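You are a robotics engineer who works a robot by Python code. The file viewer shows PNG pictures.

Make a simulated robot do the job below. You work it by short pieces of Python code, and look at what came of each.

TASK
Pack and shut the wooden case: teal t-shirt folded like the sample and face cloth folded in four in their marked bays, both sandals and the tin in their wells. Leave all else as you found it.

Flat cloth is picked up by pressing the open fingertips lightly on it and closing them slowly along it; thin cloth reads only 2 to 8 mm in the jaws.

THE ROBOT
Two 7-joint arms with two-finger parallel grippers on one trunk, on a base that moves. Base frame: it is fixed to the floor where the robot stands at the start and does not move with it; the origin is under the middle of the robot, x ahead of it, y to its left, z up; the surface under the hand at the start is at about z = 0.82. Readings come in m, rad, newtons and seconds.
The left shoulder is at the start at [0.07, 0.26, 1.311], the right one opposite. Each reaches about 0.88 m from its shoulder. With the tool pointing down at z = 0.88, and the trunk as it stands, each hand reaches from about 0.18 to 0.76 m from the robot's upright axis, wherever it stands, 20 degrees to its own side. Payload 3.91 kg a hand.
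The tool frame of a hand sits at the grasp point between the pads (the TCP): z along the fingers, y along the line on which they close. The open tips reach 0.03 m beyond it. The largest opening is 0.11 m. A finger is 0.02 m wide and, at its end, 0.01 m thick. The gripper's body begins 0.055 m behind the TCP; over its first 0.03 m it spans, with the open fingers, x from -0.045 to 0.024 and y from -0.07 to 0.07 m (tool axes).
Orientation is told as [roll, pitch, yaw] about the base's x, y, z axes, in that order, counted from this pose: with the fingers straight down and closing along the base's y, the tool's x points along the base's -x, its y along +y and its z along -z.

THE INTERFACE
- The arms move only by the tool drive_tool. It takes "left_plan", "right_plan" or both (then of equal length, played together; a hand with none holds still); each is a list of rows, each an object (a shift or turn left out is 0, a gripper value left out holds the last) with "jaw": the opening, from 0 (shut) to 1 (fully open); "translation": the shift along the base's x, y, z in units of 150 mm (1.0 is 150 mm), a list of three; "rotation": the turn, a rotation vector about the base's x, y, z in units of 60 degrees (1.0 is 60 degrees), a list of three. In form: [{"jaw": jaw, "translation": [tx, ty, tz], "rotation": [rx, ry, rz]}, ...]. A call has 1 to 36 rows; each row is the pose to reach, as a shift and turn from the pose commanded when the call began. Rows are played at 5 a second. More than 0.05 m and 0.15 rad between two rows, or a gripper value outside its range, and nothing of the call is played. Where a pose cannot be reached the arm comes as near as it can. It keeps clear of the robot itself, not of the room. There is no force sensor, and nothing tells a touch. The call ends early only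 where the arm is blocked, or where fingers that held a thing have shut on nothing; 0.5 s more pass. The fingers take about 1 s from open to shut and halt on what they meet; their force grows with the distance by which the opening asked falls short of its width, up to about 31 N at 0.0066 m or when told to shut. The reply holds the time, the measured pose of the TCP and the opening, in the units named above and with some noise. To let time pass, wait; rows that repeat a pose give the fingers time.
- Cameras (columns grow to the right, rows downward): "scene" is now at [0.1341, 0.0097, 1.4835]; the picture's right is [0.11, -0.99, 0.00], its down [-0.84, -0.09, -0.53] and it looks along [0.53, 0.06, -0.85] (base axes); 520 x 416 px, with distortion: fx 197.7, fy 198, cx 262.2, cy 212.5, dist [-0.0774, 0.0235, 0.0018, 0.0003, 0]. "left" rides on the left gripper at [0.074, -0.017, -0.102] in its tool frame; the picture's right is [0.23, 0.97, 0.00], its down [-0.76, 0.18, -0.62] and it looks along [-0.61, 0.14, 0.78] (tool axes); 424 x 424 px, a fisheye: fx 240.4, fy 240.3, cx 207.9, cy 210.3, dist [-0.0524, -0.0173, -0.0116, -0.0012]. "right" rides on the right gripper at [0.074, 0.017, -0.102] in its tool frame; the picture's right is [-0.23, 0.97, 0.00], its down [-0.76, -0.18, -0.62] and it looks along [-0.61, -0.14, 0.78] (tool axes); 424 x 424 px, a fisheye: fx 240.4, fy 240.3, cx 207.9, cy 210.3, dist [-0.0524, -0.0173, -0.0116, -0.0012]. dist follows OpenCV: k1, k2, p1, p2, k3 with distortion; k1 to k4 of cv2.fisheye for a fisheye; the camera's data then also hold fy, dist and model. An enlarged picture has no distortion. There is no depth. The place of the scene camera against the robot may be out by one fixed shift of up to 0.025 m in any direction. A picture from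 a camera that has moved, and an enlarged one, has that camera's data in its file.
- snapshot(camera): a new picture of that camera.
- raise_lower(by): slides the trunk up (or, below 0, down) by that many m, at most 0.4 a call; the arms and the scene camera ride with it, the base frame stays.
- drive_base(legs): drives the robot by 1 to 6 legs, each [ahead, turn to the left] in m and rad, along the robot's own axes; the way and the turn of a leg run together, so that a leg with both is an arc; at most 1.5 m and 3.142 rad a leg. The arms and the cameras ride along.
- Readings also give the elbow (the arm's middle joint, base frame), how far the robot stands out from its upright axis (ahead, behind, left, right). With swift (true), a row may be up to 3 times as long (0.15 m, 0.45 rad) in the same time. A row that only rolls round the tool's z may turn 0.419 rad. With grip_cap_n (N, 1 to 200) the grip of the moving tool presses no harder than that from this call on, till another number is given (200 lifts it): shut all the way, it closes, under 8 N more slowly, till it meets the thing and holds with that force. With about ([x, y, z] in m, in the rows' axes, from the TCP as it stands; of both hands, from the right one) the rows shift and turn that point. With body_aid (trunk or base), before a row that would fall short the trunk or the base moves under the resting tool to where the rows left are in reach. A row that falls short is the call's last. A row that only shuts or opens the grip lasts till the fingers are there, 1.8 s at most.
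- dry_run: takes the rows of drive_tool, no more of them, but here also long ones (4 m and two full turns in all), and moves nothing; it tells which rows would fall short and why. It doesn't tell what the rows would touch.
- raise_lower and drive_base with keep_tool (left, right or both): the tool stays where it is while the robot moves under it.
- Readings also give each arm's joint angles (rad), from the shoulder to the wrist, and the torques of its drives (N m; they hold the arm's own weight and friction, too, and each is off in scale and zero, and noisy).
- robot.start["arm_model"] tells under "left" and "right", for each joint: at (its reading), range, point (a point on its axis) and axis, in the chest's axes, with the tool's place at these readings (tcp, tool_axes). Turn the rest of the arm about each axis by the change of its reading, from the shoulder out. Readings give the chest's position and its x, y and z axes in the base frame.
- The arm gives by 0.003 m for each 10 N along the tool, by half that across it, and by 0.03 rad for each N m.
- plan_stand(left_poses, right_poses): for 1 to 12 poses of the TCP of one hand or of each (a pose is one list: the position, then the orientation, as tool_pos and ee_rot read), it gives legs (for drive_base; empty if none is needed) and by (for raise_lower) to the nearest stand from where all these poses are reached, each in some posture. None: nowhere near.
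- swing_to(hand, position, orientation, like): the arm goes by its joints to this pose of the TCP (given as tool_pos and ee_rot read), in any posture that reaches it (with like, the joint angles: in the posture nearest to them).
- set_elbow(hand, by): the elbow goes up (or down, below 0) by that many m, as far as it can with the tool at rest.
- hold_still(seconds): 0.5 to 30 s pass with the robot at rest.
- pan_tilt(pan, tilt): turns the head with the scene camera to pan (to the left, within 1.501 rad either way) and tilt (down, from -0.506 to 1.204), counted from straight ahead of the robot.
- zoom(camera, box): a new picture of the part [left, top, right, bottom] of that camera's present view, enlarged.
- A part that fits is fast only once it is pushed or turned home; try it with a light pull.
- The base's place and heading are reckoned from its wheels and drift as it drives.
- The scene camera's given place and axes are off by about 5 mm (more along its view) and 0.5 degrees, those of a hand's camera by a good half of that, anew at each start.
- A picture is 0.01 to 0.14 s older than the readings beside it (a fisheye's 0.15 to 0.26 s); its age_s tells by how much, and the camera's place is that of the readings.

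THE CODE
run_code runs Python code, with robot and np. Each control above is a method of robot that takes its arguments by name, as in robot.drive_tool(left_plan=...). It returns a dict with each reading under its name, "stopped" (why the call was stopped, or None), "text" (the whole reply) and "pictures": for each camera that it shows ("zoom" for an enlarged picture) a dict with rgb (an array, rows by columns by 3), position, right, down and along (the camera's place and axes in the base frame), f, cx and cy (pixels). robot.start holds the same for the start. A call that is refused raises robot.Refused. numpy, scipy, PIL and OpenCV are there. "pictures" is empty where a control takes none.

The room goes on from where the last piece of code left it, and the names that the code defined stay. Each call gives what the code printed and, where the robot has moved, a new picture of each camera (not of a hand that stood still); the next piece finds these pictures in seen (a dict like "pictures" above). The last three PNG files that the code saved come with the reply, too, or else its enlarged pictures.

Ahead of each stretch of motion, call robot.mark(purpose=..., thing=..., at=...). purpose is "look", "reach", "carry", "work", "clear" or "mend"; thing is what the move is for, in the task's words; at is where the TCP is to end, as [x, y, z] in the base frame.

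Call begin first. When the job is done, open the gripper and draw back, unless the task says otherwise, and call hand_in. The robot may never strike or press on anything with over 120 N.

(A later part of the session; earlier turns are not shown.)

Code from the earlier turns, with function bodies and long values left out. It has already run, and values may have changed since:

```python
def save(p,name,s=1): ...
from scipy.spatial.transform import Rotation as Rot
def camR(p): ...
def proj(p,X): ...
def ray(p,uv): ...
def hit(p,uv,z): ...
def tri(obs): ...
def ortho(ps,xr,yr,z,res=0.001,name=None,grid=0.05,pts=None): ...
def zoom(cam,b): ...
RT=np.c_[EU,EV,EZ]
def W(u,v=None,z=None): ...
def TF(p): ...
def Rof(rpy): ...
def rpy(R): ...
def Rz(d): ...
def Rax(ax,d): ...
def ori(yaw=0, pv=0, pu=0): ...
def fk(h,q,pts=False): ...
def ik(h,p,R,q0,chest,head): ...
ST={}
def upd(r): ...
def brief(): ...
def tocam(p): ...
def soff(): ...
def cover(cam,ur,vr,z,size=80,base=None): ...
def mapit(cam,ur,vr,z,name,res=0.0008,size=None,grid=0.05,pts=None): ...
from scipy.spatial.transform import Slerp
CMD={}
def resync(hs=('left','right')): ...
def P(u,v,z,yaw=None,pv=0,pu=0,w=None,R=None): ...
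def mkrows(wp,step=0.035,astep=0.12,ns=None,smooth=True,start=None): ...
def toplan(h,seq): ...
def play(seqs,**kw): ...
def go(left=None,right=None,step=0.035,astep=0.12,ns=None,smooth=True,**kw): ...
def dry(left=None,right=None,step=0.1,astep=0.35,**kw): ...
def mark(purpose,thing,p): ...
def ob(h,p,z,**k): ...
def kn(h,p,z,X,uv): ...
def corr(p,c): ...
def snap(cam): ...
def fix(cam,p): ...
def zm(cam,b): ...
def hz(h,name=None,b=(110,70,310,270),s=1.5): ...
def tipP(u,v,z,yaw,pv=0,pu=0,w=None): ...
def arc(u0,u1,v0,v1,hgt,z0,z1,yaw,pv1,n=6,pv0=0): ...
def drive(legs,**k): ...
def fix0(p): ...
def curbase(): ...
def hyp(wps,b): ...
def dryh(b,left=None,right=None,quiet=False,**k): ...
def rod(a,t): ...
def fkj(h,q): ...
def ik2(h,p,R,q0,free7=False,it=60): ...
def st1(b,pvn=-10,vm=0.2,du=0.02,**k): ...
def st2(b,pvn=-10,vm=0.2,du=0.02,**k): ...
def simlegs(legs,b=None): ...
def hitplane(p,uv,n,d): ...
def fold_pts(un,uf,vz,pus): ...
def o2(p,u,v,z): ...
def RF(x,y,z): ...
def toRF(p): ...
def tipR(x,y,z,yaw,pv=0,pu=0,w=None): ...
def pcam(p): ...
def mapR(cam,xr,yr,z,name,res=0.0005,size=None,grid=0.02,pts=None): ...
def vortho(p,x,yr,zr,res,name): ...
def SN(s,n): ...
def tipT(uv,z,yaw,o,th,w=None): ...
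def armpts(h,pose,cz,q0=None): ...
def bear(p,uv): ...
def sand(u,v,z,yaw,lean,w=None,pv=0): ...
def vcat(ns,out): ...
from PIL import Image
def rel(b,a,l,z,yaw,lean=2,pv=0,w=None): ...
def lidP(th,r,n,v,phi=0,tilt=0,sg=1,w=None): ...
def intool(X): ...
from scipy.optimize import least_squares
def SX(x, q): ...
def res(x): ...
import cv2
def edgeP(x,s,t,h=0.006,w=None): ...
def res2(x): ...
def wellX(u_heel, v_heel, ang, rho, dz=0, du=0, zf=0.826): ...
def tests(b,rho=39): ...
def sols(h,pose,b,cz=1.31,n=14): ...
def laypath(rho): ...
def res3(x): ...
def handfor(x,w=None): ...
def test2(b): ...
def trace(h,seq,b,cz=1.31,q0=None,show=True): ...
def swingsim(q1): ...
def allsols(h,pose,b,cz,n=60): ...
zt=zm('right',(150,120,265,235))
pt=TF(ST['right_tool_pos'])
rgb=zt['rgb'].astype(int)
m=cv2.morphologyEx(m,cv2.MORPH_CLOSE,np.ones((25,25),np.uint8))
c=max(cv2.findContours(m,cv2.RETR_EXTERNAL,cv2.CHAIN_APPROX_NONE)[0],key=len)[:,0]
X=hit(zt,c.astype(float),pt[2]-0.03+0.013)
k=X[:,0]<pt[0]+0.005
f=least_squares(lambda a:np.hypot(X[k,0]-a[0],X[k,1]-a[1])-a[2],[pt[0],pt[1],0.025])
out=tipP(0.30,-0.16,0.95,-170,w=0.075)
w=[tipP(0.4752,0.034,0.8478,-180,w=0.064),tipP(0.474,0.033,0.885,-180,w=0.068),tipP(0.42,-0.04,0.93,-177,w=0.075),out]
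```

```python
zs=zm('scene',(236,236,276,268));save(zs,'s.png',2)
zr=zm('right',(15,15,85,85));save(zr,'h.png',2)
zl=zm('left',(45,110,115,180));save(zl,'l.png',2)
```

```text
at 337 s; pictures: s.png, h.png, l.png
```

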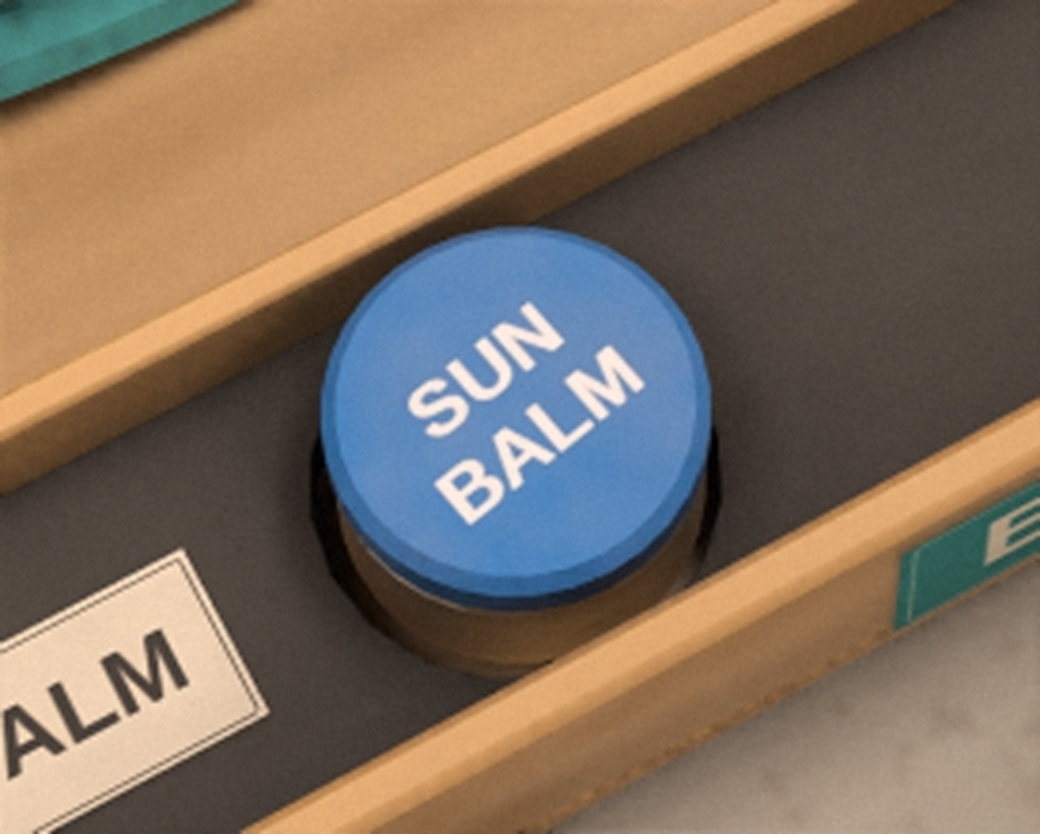

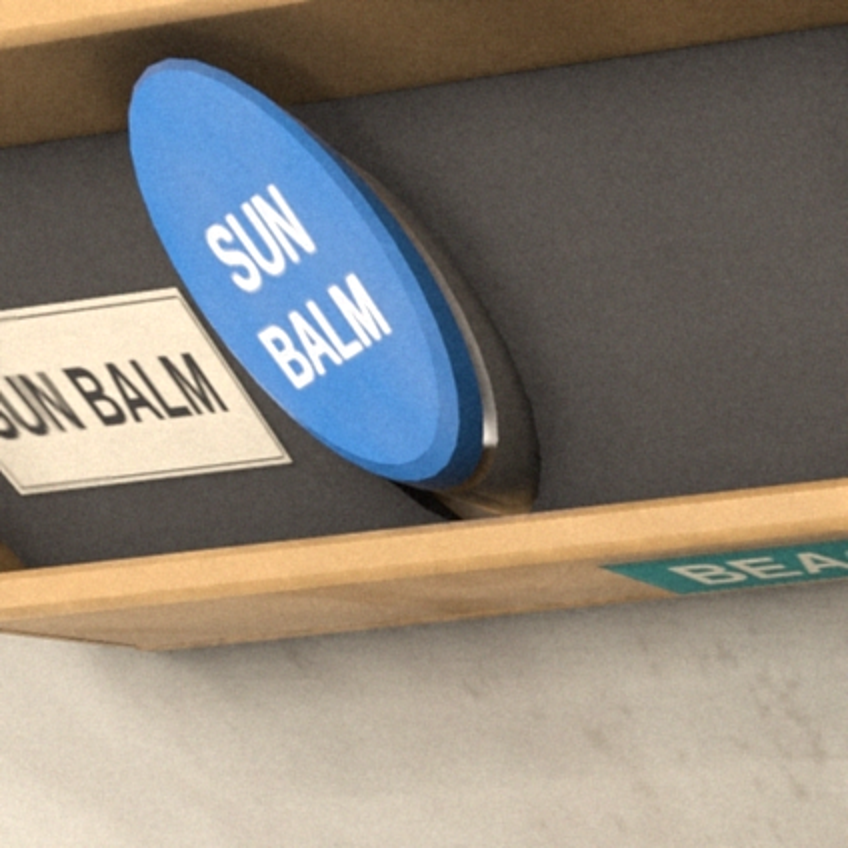

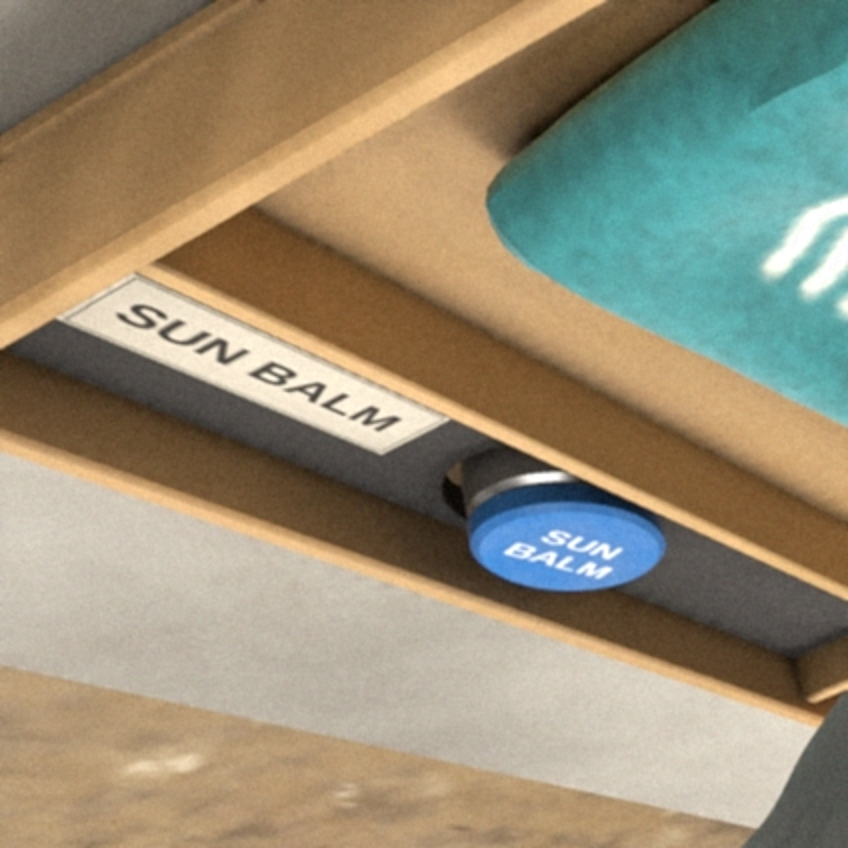

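```python
for nm,a,b,c in (('B',(471,524),(298,388),(503,555)),('M',(644,385),(391,331),(604,582)),('N',(535,303),(277,184),(622,549)),('label far',(184,549),(177,288),(449,418)),('label near',(269,711),(290,462),(383,455))):
    X,e=tri([(zs,np.array(a)/2),(zr,np.array(b)/2),(zl,np.array(c)/2)]);X2,e2=tri([(zr,np.array(b)/2),(zl,np.array(c)/2)]);print(nm,X,np.round(e,4),X2,np.round(e2,4))
# floor of the shirt bay at the foot of the tin divider, and the table at the case's foot
for nm,p,uv,z in (('floor',zl,(258,207),0.828),): print(hit(p,np.array(uv)/2,z),p['position'])
z1=zm('scene',(165,170,215,210));save(z1,'s.png',2)
z2=zm('left',(160,15,250,85));save(z2,'h.png',2)
z3=zm('left',(330,205,424,310));save(z3,'l.png',2)
```

```text
B [0.4659 0.0454 0.8579] [0.0031 0.0029 0.0008] [0.4642 0.0457 0.8569] [0.0013 0.0013]
M [0.4721 0.016  0.8585] [0.0025 0.0034 0.0011] [0.4706 0.0158 0.8577] [0.0021 0.0021]
N [0.4896 0.024  0.8573] [0.0031 0.0027 0.0009] [0.4882 0.0247 0.8562] [0.0012 0.0012]
label far [0.4883 0.0784 0.8374] [0.0033 0.003  0.001 ] [0.4866 0.079  0.8363] [0.0013 0.0013]
label near [0.4627 0.0779 0.8381] [0.0031 0.0033 0.001 ] [0.4609 0.0783 0.837 ] [0.0017 0.0017]
[[0.5168 0.1508 0.828 ]] [0.8191 0.4153 1.1338]
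at 337 s; pictures: s.png, h.png, l.png
```

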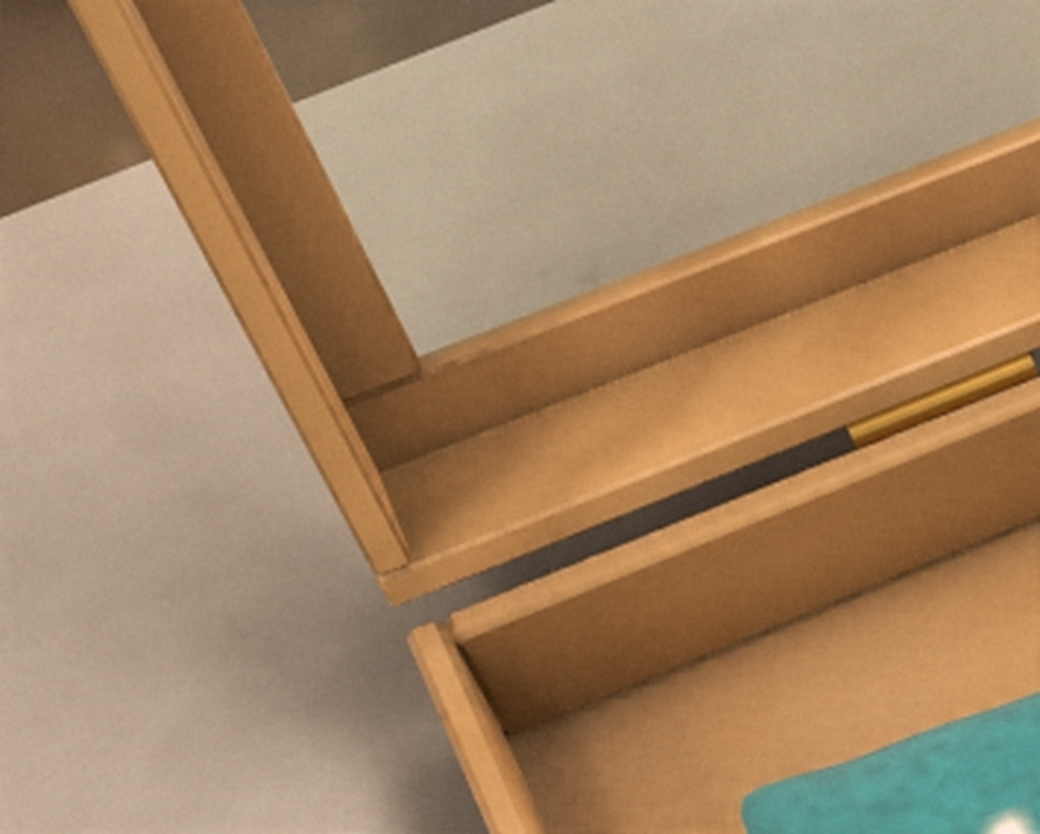

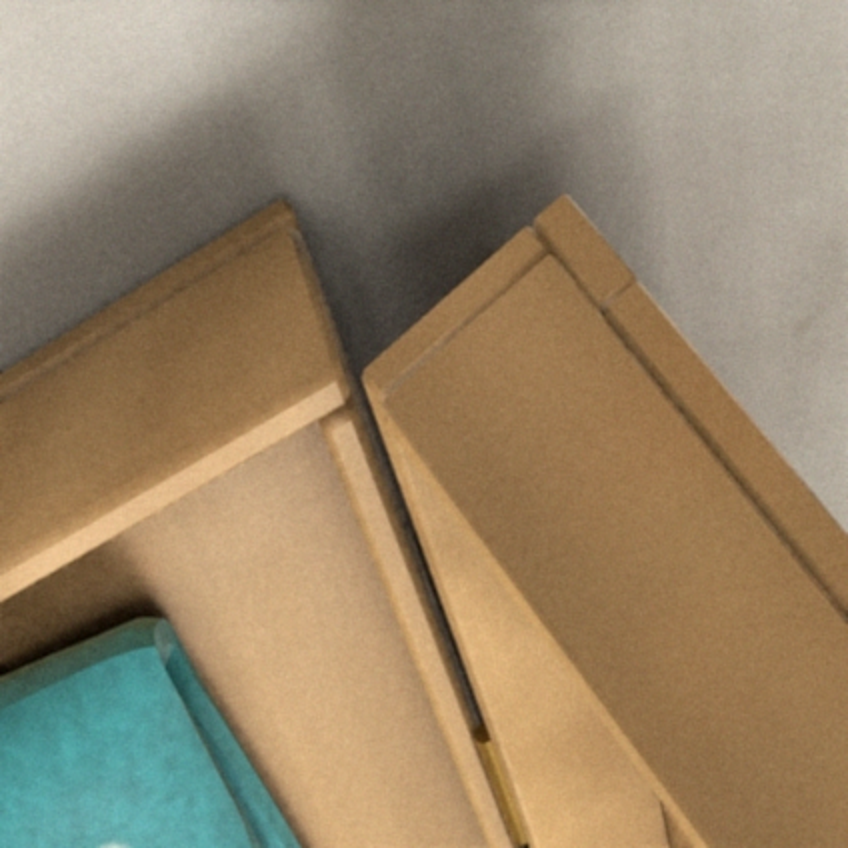

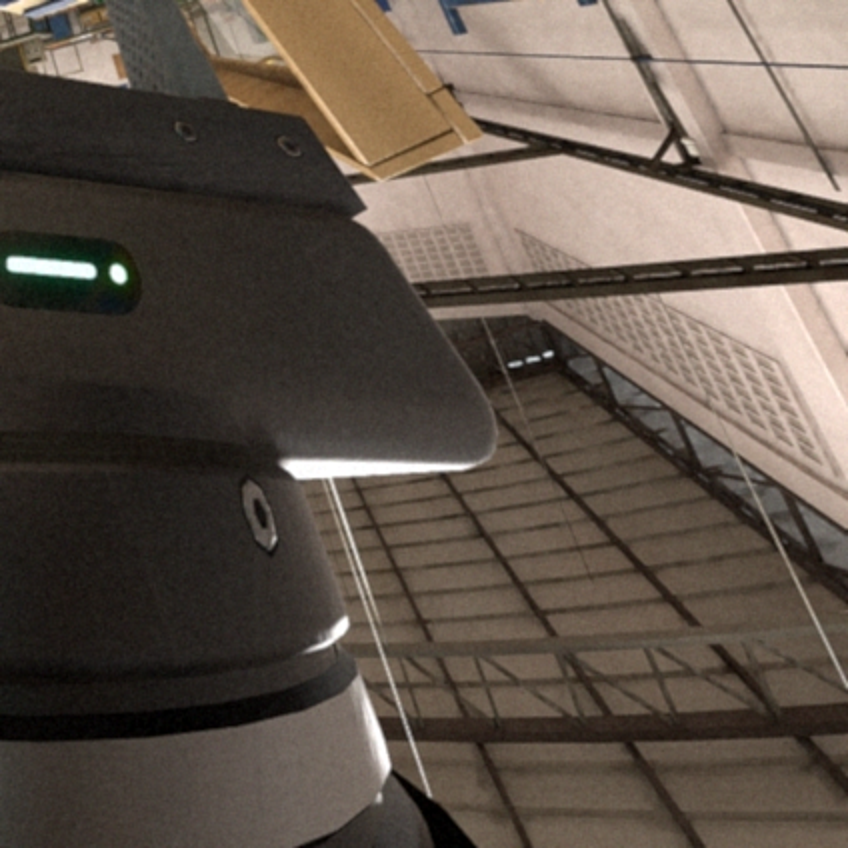

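```python
z4=zm('scene',(118,80,168,120));save(z4,'s.png',1.5)
z5=zm('left',(15,115,65,165));save(z5,'h.png',1.5)
z6=zm('scene',(200,260,250,300));save(z6,'l.png',1.5)
for nm,a,b in (('case rear-left top',(411,636),(338,378)),('lid rear-left rim',(392,603),(363,373)),('hinge left end',(851,438),(481,735))):
    X,e=tri([(z1,np.array(a)/2),(z2,np.array(b)/2)]);print(nm,X,np.round(e,4))
print(hit(z2,np.array([[284,201]])/2,0.82))
```

```text
case rear-left top [0.8098 0.1868 0.8595] [0.0016 0.0016]
lid rear-left rim [0.8151 0.188  0.8637] [0.0025 0.0025]
hinge left end [0.8138 0.0922 0.8611] [0.0021 0.0021]
[[0.809 0.19  0.82 ]]
at 337 s; pictures: s.png, h.png, l.png
```

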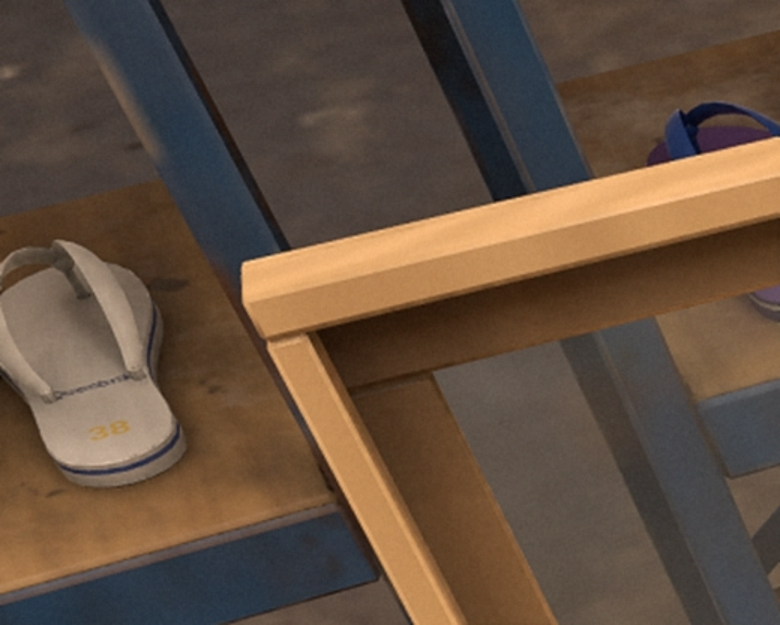

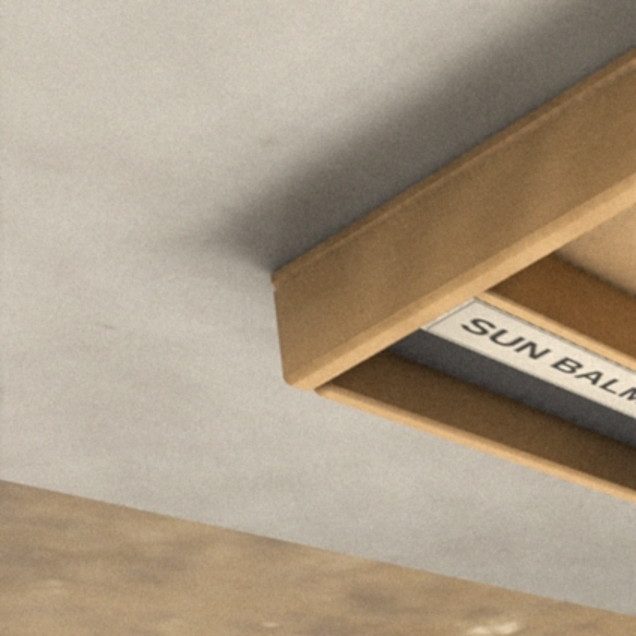

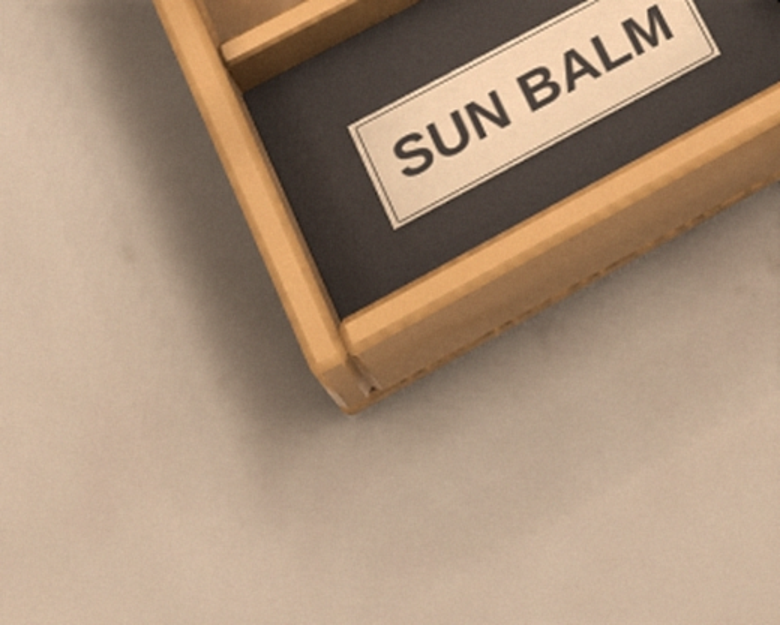

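```python
for nm,o in (('lid front-left rim',[(z4,np.array((243,303))/1.5),(z3,np.array((382,181))/2)]),('lid front-left top',[(z4,np.array((243,264))/1.5),(z3,np.array((483,135))/2)]),('case front-left top',[(z6,np.array((311,372))/1.5),(z5,np.array((286,382))/1.5)]),('case front-left foot',[(z6,np.array((348,414))/1.5),(z5,np.array((272,274))/1.5)])):
    X,e=tri(o);print(nm,X,np.round(e,4))
def onv(p,uv,v):
    d=ray(p,np.array(uv))[0];o=np.array(p['position']);return o+d*(v-o[1])/d[1]
for nm,p,uv in (('rear rim',z2,(363/2,373/2)),('rear top',z2,(567/2,195/2)),('front rim',z3,(382/2,181/2)),('front top',z3,(483/2,135/2)),('case rear top',z2,(338/2,378/2))):
    print(nm,onv(p,uv,0.189))
print(hit(z5,np.array([[272,274]])/1.5,0.82))
brief()
```

```text
lid front-left rim [0.9133 0.1881 1.2264] [0.0005 0.0005]
lid front-left top [0.9572 0.1878 1.2148] [0.0001 0.0001]
case front-left top [0.4379 0.1835 0.8603] [0.0009 0.0009]
case front-left foot [0.4376 0.1831 0.8201] [0.0013 0.0013]
rear rim [0.8135 0.189  0.8619]
rear top [0.8572 0.189  0.8498]
front rim [0.9132 0.189  1.2265]
front top [0.9566 0.189  1.2145]
case rear top [0.8089 0.189  0.8602]
[[0.4369 0.1842 0.82  ]]
left uvz [0.7908 0.2925 1.111 ] rpy [  29.7  -35.2 -134.7] w 0.0762 q [1.737, 1.538, -1.758, 1.854, -0.866, 0.412, 0.501] tq [9.03, -2.57, 8.73, 0.34, 1.34, 0.35, 0.08]
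right uvz [ 0.2997 -0.1602  0.9801] rpy [   0.1    0.1 -170.1] w 0.0735 q [1.702, 0.405, -2.07, 2.37, -1.166, -0.229, -0.506] tq [25.58, -0.21, 7.32, 0.77, 0.19, 0.05, -0.01]
base uv [0.1292 0.2008] head -37.0 chest z 1.31 t 337.2 stopped None
at 337 s; pictures: none, as the robot has not moved
```

```python
HG=np.array([0.8125,0.189,0.8605]);RC=Rz(0.77)
def lidE(th,x,w,tilt=0,n=0.001,r=0.345,phi=0):
    # lower pad passes through the lid's outer lower edge (offset n), fingertip x past the side face
    t=np.radians(th);er=np.array([-np.cos(t),0,np.sin(t)]);en=np.array([np.sin(t),0,np.cos(t)]);ev=np.array([0,1.,0])
    f=np.radians(phi);a=np.radians(tilt)
    d0=-ev*np.cos(f)-er*np.sin(f);d=d0*np.cos(a)-en*np.sin(a);y=en*np.cos(a)+d0*np.sin(a)
    tip=r*er+n*en+x*d+w/2*y
    return (HG+RC@(tip-0.03*d),RT@RC@np.c_[np.cross(y,d),y,d],w/0.11)
def cage(th,x,w): return lidE(th,x,w,0,0.0235-w/2)
A_=cage(105.3,-0.035,0.076);B_=cage(105.3,0.017,0.076)
print(A_[0],np.degrees(Rot.from_matrix(A_[1]@CMD['left'][1].T).magnitude()))
arc=[cage(t,0.017,0.05) for t in (95,85,70,55,40,25)]+[lidE(12,0.014,0.066,18),lidE(3,0.012,0.078,30),lidE(1.2,-0.004,0.078,30),lidE(3,-0.04,0.078,35)]
r=dry(left=[A_,B_]+arc,step=0.08,astep=0.25)
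trace('left',[A_,B_]+arc,curbase())
```

```text
[0.9253 0.2555 1.1871] 66.73031930009596
22 rows: every row is in reach
    [ 1.1   1.3  -1.39  1.22  0.26  1.    1.8 ] 0.0002 [0.65 0.58 1.26]
    [ 1.17  1.23 -1.43  1.25  0.2   0.9   1.76] 0.0001 [0.67 0.55 1.25]
    [ 1.19  1.37 -1.48  1.56  0.22  0.73  1.56] 0.0002 [0.64 0.6  1.27]
    [ 1.18  1.48 -1.52  1.82  0.24  0.58  1.35] 0.0 [0.62 0.63 1.29]
    [ 1.11  1.58 -1.59  2.13  0.31  0.39  0.96] 0.0 [0.59 0.65 1.3 ]
    [ 0.98  1.6  -1.73  2.35  0.44  0.26  0.45] 0.0 [0.58 0.66 1.29]
    [ 0.8   1.48 -1.91  2.44  0.63  0.23 -0.14] 0.0001 [0.6  0.64 1.26]
    [ 0.6   1.28 -2.04  2.36  0.82  0.27 -0.64] 0.0 [0.61 0.61 1.19]
    [ 0.66  1.24 -2.06  2.38  0.62 -0.04 -0.89] 0.0 [0.62 0.59 1.18]
    [ 0.64  1.13 -2.06  2.38  0.61 -0.33 -1.06] 0.0003 [0.62 0.57 1.15]
    [ 0.6   1.15 -2.07  2.38  0.65 -0.3  -1.13] 0.0 [0.62 0.58 1.15]
    [ 0.19  1.32 -1.45  2.49  0.29 -0.38 -1.01] 0.0024 [0.58 0.63 1.19]
at 337 s; pictures: scene
```

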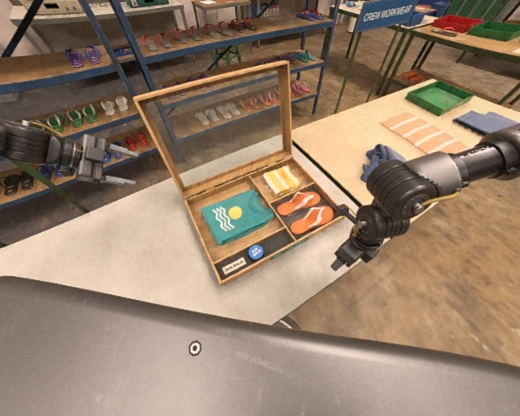

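```python
RG=0.32
def cage(th,x,w): return lidE(th,x,w,0,0.0235-w/2,r=RG)
A_=cage(105.3,-0.025,0.076);B_=cage(105.3,0.017,0.076)
mark('reach','lid of the wooden case',B_)
mid=(0.4*CMD['left'][0]+0.6*A_[0]+np.array([0,0.012,0]),Slerp([0,1],Rot.from_matrix([CMD['left'][1],A_[1]]))(0.65).as_matrix(),None)
go(left=[mid,A_],step=0.025,astep=0.11)
brief()
pl=snap('left')
def lidbox(th):
    t=np.radians(th);er=np.array([-np.cos(t),0,np.sin(t)]);en=np.array([np.sin(t),0,np.cos(t)])
    c=[(0.003,0.001),(0.381,0.001),(0.381,0.046),(0.003,0.046),(0.003,0.001)];o=[]
    for a,b in zip(c[:-1],c[1:]):
        for s in np.linspace(0,1,30): o.append(HG+RC@((a[0]+(b[0]-a[0])*s)*er+(a[1]+(b[1]-a[1])*s)*en))
    return np.array(o)
def ovl(p,th,name,s=2):
    im=cv2.resize(p['rgb'],None,fx=s,fy=s)
    for q in proj(p,lidbox(th)):
        if q[0]>-1e3: cv2.circle(im,(int(q[0]*s),int(q[1]*s)),1,(0,255,0),-1)
    Image.fromarray(im).save(name)
ovl(pl,105.3,'h.png')
```

```text
left err mm [0.7 1.  0.1] deg [ 0.24 -0.07  0.12]
left uvz [0.9195 0.2465 1.1631] rpy [-89.1 -74.8   0. ] w 0.0762 q [1.122, 1.281, -1.515, 1.218, 0.4, 0.97, 1.847] tq [13.72, 9.54, 8.2, 0.39, 1.9, -0.06, 0.06]
right uvz [ 0.2998 -0.1604  0.98  ] rpy [   0.1    0.1 -170.1] w 0.0735 q [1.7, 0.405, -2.07, 2.37, -1.166, -0.23, -0.506] tq [25.01, -0.55, 7.14, 0.69, 0.2, 0.04, 0.05]
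base uv [0.1292 0.2007] head -37.0 chest z 1.3107 t 339.8 stopped None
at 340 s; pictures: scene, left, h.png
```

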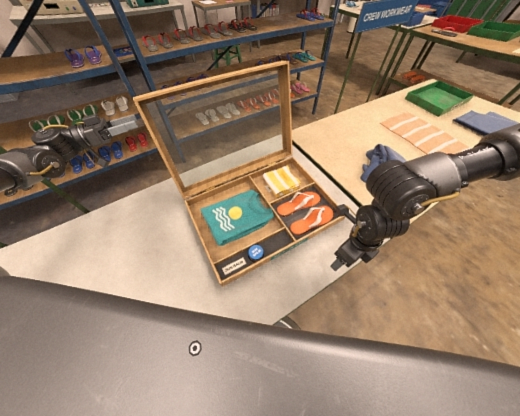

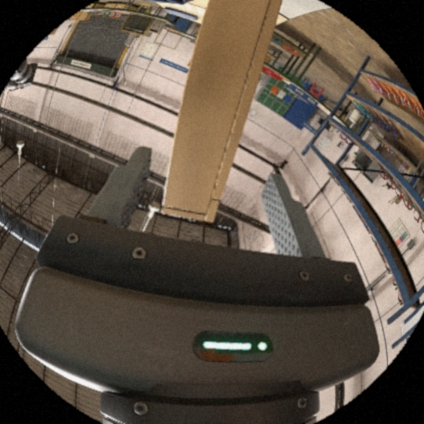

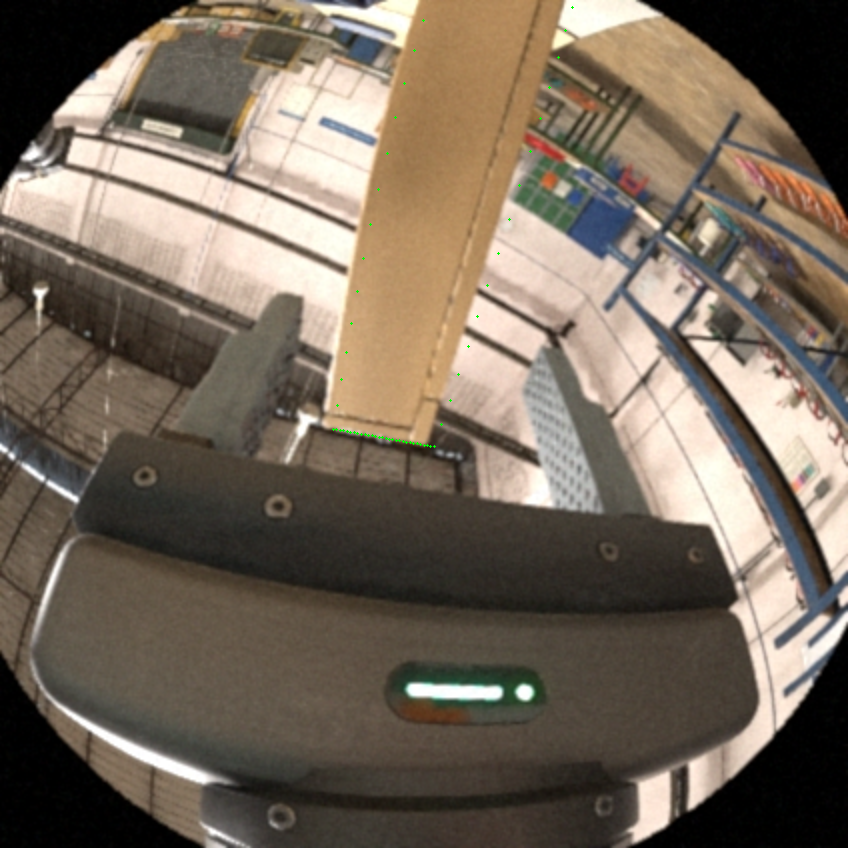

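```python
go(left=[cage(104.8,0.0,0.072),cage(104.8,0.017,0.06),cage(104.8,0.017,0.051)],step=0.012,ns=[2,2,2])
mark('work','lid of the wooden case',cage(2,0.012,0.05))
go(left=[cage(t,0.017,0.051) for t in (103,100,96,92,88,84,80)],step=0.03,ns=[1]*7)
brief()
pl=snap('left');ovl(pl,80,'h.png')
save(zm('scene',(150,150,360,318)),'s.png',2)
```

```text
left err mm [ 0.9  0.9 -0.1] deg [0.05 0.09 0.14]
left err mm [ 0.6  1.  -0.3] deg [ 0.35 -0.   -0.12]
left uvz [0.7805 0.2026 1.1794] rpy [  88.   -80.  -177.4] w 0.0511 q [1.25, 1.492, -1.702, 1.89, 0.319, 0.538, 1.206] tq [10.23, 5.79, 8.78, 1.08, 1.9, 0.28, 0.11]
right uvz [ 0.2997 -0.1603  0.98  ] rpy [   0.1    0.1 -170.1] w 0.0735 q [1.7, 0.405, -2.07, 2.37, -1.166, -0.23, -0.506] tq [25.33, -0.69, 6.86, 0.94, 0.09, -0.05, 0.03]
base uv [0.1292 0.2008] head -37.0 chest z 1.3103 t 343.9 stopped None
at 344 s; pictures: scene, left, h.png, s.png
```

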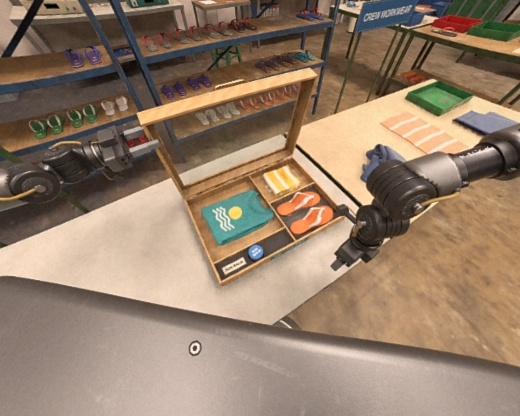

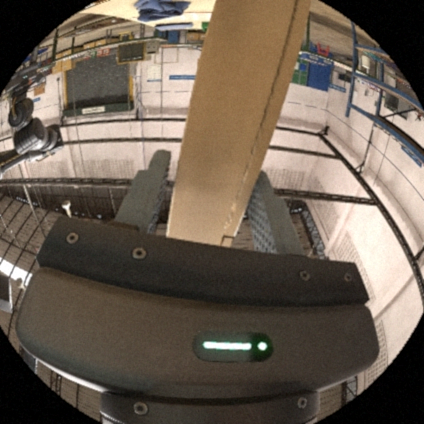

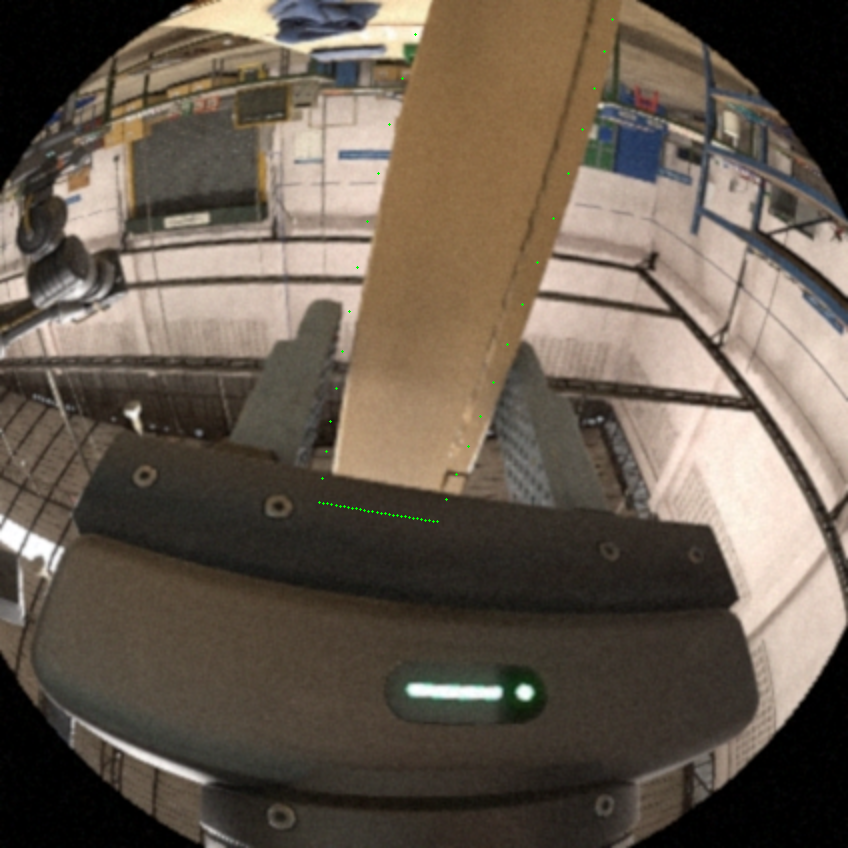

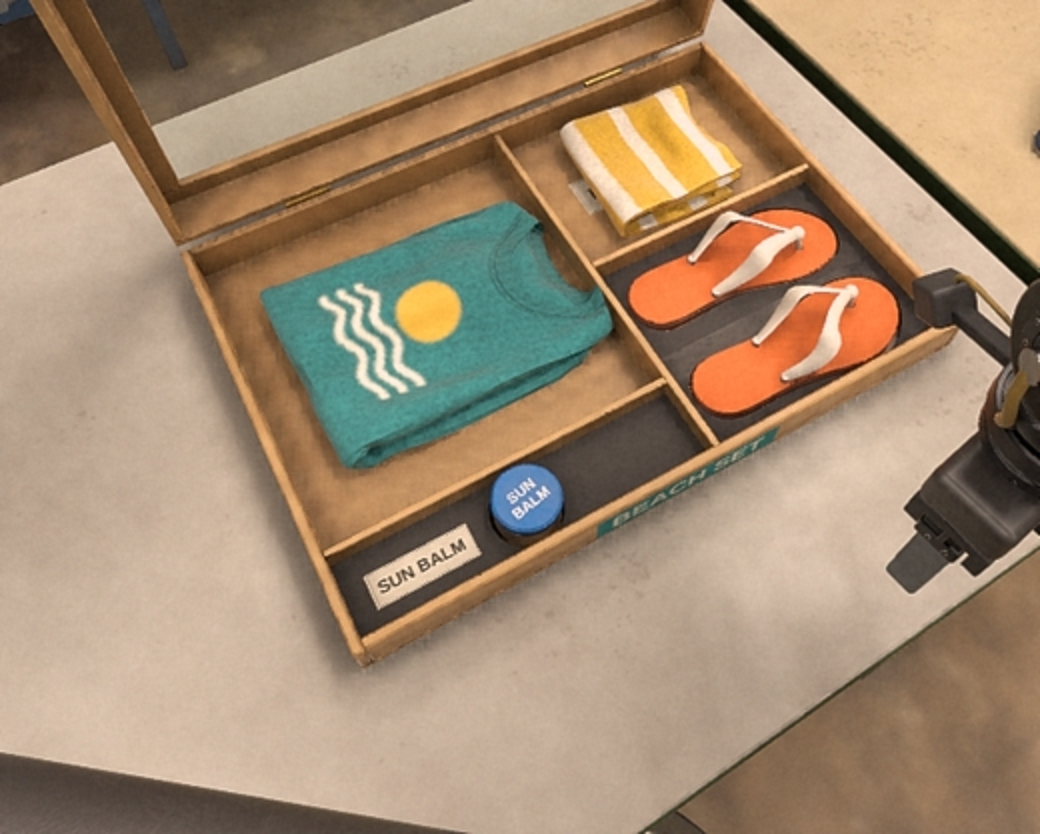

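```python
ths=[77,73,68,63,58,53,48,43,38,33,29,25,22,20]
r=dry(left=[cage(t,0.017,0.051) for t in ths[1::2]],step=0.08)
if 'every row' in r['text']:
    go(left=[cage(t,0.017,0.051) for t in ths],step=0.04,ns=[1]*len(ths))
    brief()
    pl=snap('left');ovl(pl,20,'h.png')
    save(zm('scene',(150,150,360,318)),'s.png',2)
```

```text
7 rows: every row is in reach
left err mm [ 0.4  1.  -0.8] deg [ 0.1  -0.12 -0.02]
left uvz [0.52   0.1991 0.9912] rpy [  89.9  -19.9 -179.2] w 0.0515 q [0.644, 1.206, -2.126, 2.218, 0.909, 0.321, -0.66] tq [6.75, 10.55, 3.23, 6.77, 1.78, 1.32, 0.05]
right uvz [ 0.2997 -0.1602  0.9801] rpy [   0.1    0.1 -170.1] w 0.0735 q [1.7, 0.405, -2.07, 2.37, -1.166, -0.23, -0.506] tq [25.18, -0.9, 7.07, 0.78, 0.15, -0.01, 0.06]
base uv [0.1292 0.2007] head -37.0 chest z 1.3105 t 347.1 stopped None
at 347 s; pictures: scene, left, h.png, s.png
```

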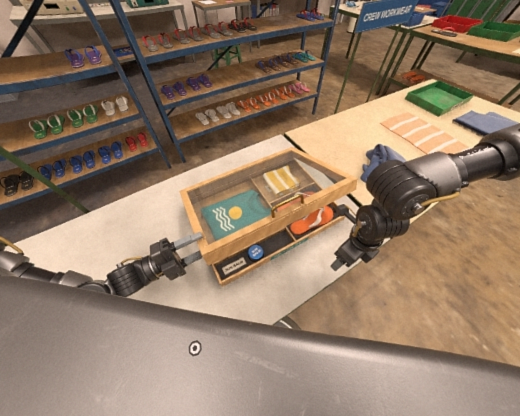

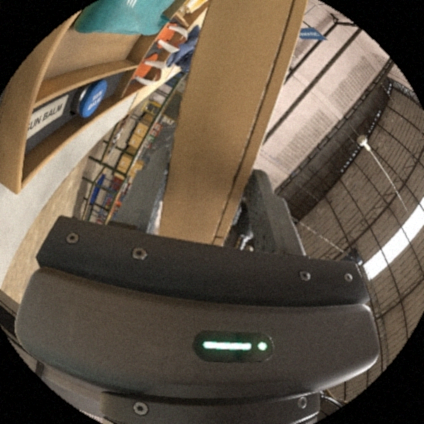

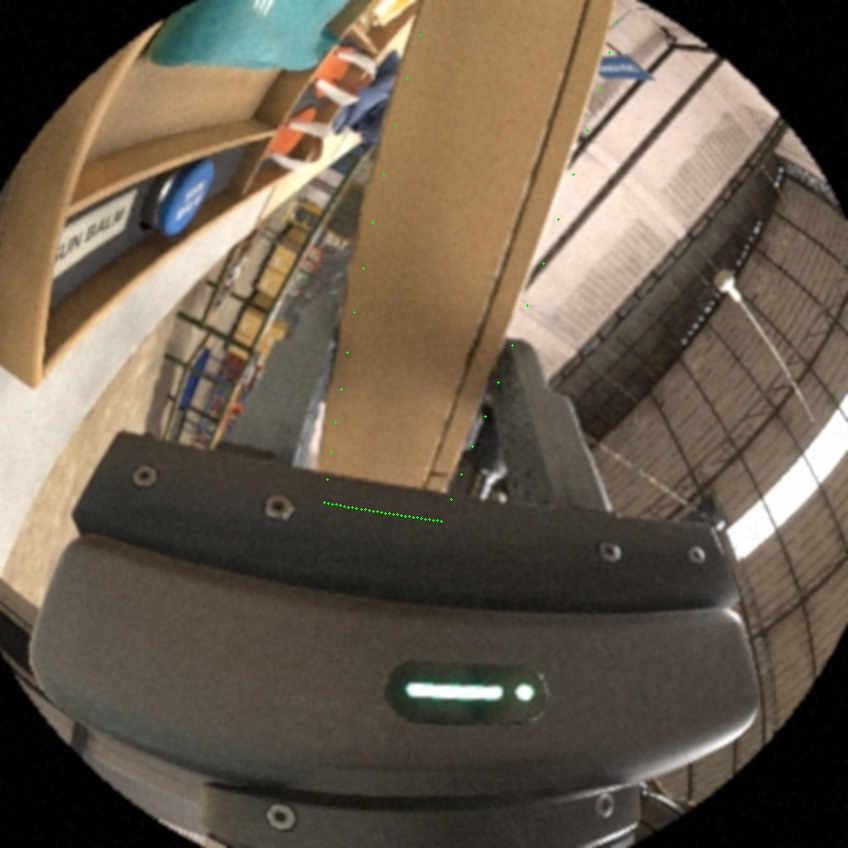

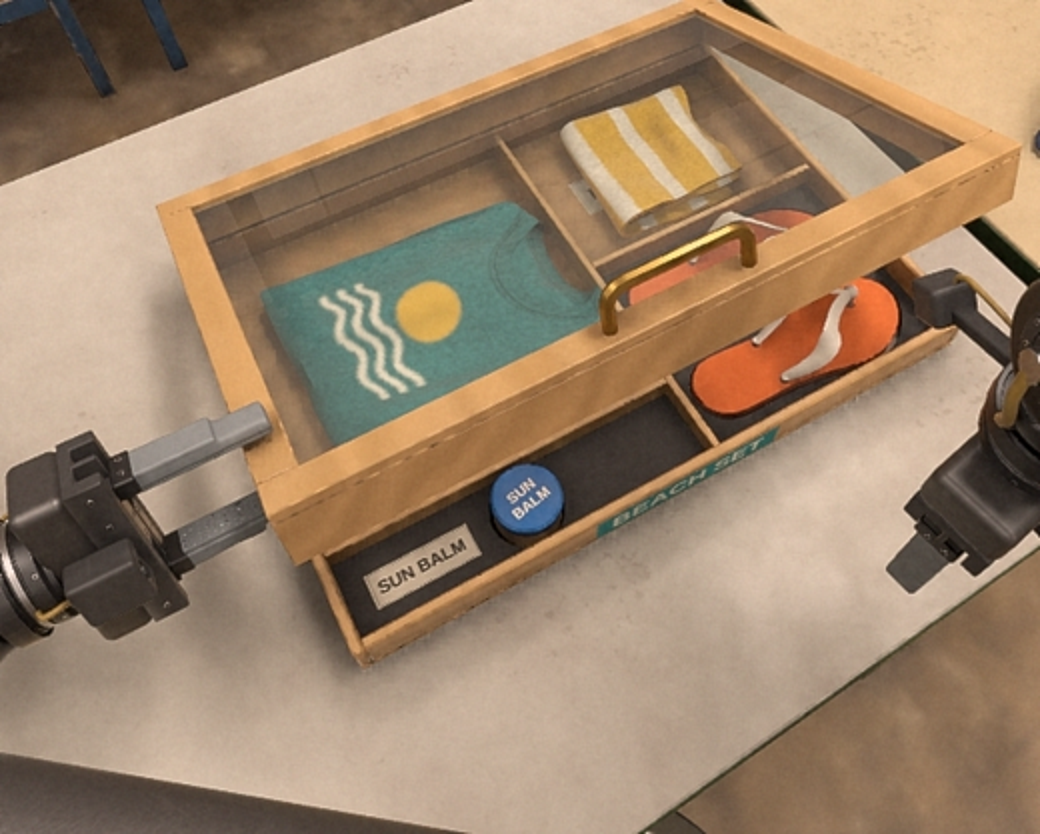

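```python
def E(th,x,w,tl): return lidE(th,x,w,tl,r=RG)
w=[E(15,0.016,0.058,6),E(9,0.014,0.066,19),E(3.3,0.012,0.068,30)]
tail=[E(1.2,0.003,0.068,30),E(0.6,-0.006,0.068,30),lidE(4,-0.04,0.068,38,r=0.29)]
r=dry(left=w+tail,step=0.03,astep=0.15)
if 'every row' in r['text']:
    go(left=w,step=0.015,astep=0.08,ns=[3,3,5])
    brief()
    pl=snap('left');ovl(pl,3.3,'h.png')
    zl=zm('left',(120,110,220,210));save(zl,'l.png',2)
    zs=zm('scene',(180,240,240,288));save(zs,'s.png',2)
```

```text
9 rows: every row is in reach
left err mm [ 0.6  1.1 -0.6] deg [-0.1  -0.21 -0.04]
left uvz [0.4959 0.1844 0.9177] rpy [  60.1   -3.1 -179.3] w 0.0686 q [0.756, 1.162, -2.126, 2.321, 0.567, -0.271, -0.958] tq [7.47, 8.27, 3.58, 8.0, 1.42, 1.36, 0.07]
right uvz [ 0.2997 -0.1604  0.98  ] rpy [   0.1    0.1 -170.1] w 0.0735 q [1.7, 0.405, -2.07, 2.37, -1.166, -0.23, -0.506] tq [25.33, -0.32, 6.89, 1.07, 0.13, -0.01, 0.04]
base uv [0.1292 0.2007] head -37.0 chest z 1.3105 t 349.8 stopped None
at 350 s; pictures: scene, left, h.png, l.png, s.png
```

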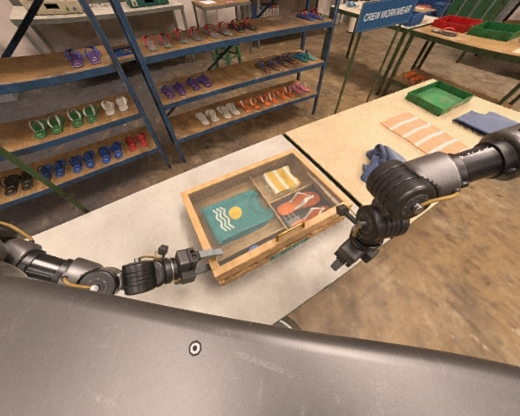

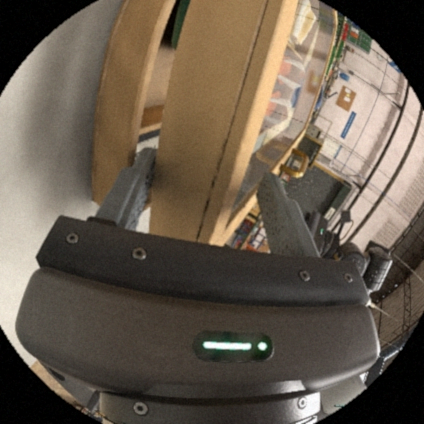

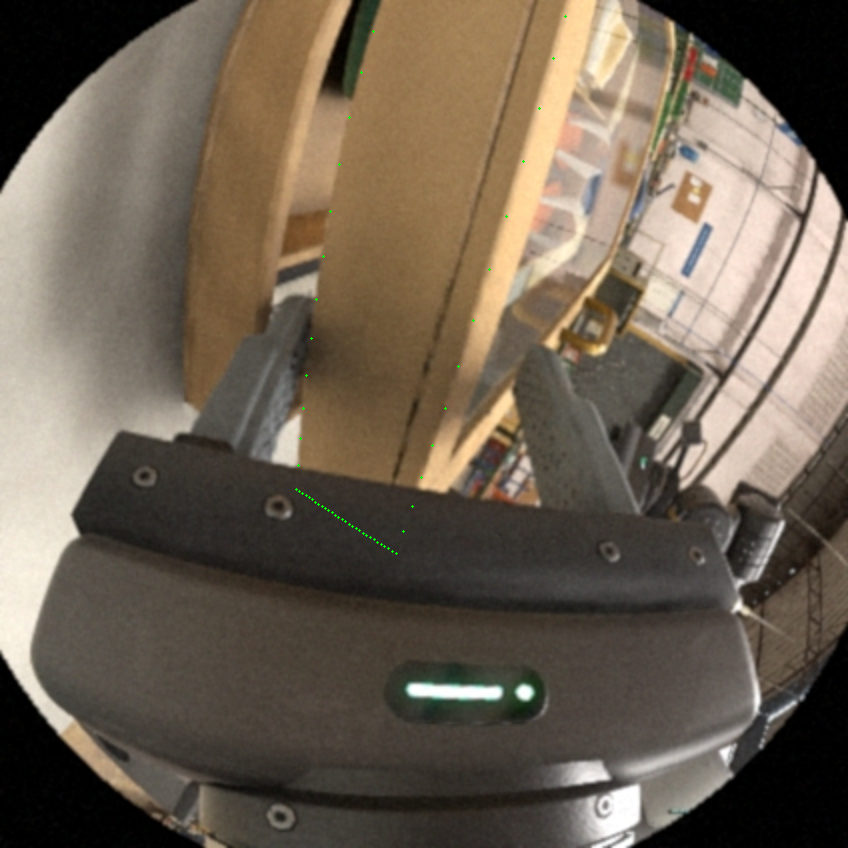

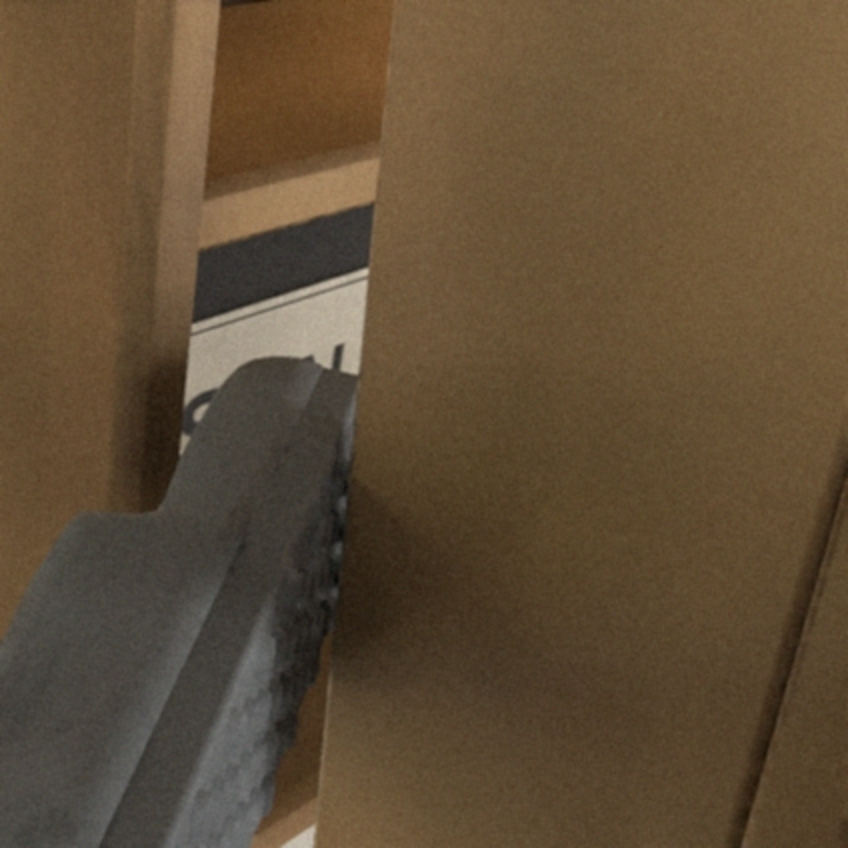

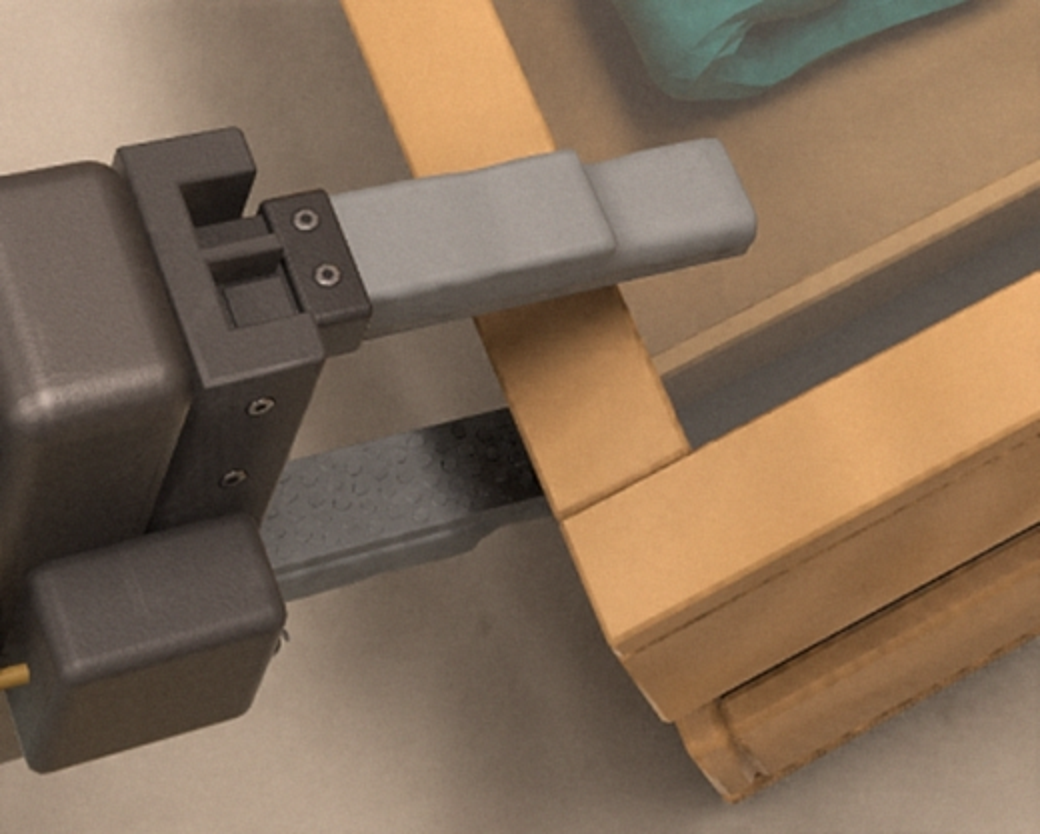

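```python
w=[E(2.5,0.008,0.068,30),E(1.5,0.0048,0.068,30),E(0.8,0.0026,0.068,30),E(0.3,-0.001,0.068,30),E(0.3,-0.007,0.068,30)]
out=[lidE(4,-0.04,0.075,38,r=0.29),tipP(0.60,0.29,0.95,-90,pu=-35,w=0.08)]
r=dry(left=w+out,step=0.03,astep=0.15)
go(left=w,step=0.015,ns=[2,3,3,3,2])
mark('clear','lid of the wooden case',out[-1])
if 'every row' in r['text']: go(left=out,step=0.025)
brief()
pl=snap('left');ovl(pl,0,'h.png')
save(zm('scene',(160,140,370,308)),'s.png',2)
```

```text
18 rows: every row is in reach
left err mm [ 0.4  0.5 -0.3] deg [0.01 0.1  0.01]
left err mm [ 0.4  1.5 -0.1] deg [-0.12  0.19  0.04]
left uvz [0.6004 0.3087 0.9745] rpy [ -0.2 -35.1 -89.8] w 0.0808 q [1.225, 1.644, -1.868, 2.384, -0.485, -0.188, 1.091] tq [4.1, 5.9, 5.16, 3.16, 1.16, 0.35, 0.04]
right uvz [ 0.2995 -0.1604  0.9801] rpy [   0.1    0.1 -170.1] w 0.0735 q [1.702, 0.405, -2.068, 2.37, -1.166, -0.229, -0.504] tq [25.33, -0.61, 6.83, 0.84, 0.2, -0.03, -0.02]
base uv [0.1292 0.2007] head -37.0 chest z 1.3099 t 356.4 stopped None
at 356 s; pictures: scene, left, h.png, s.png
```

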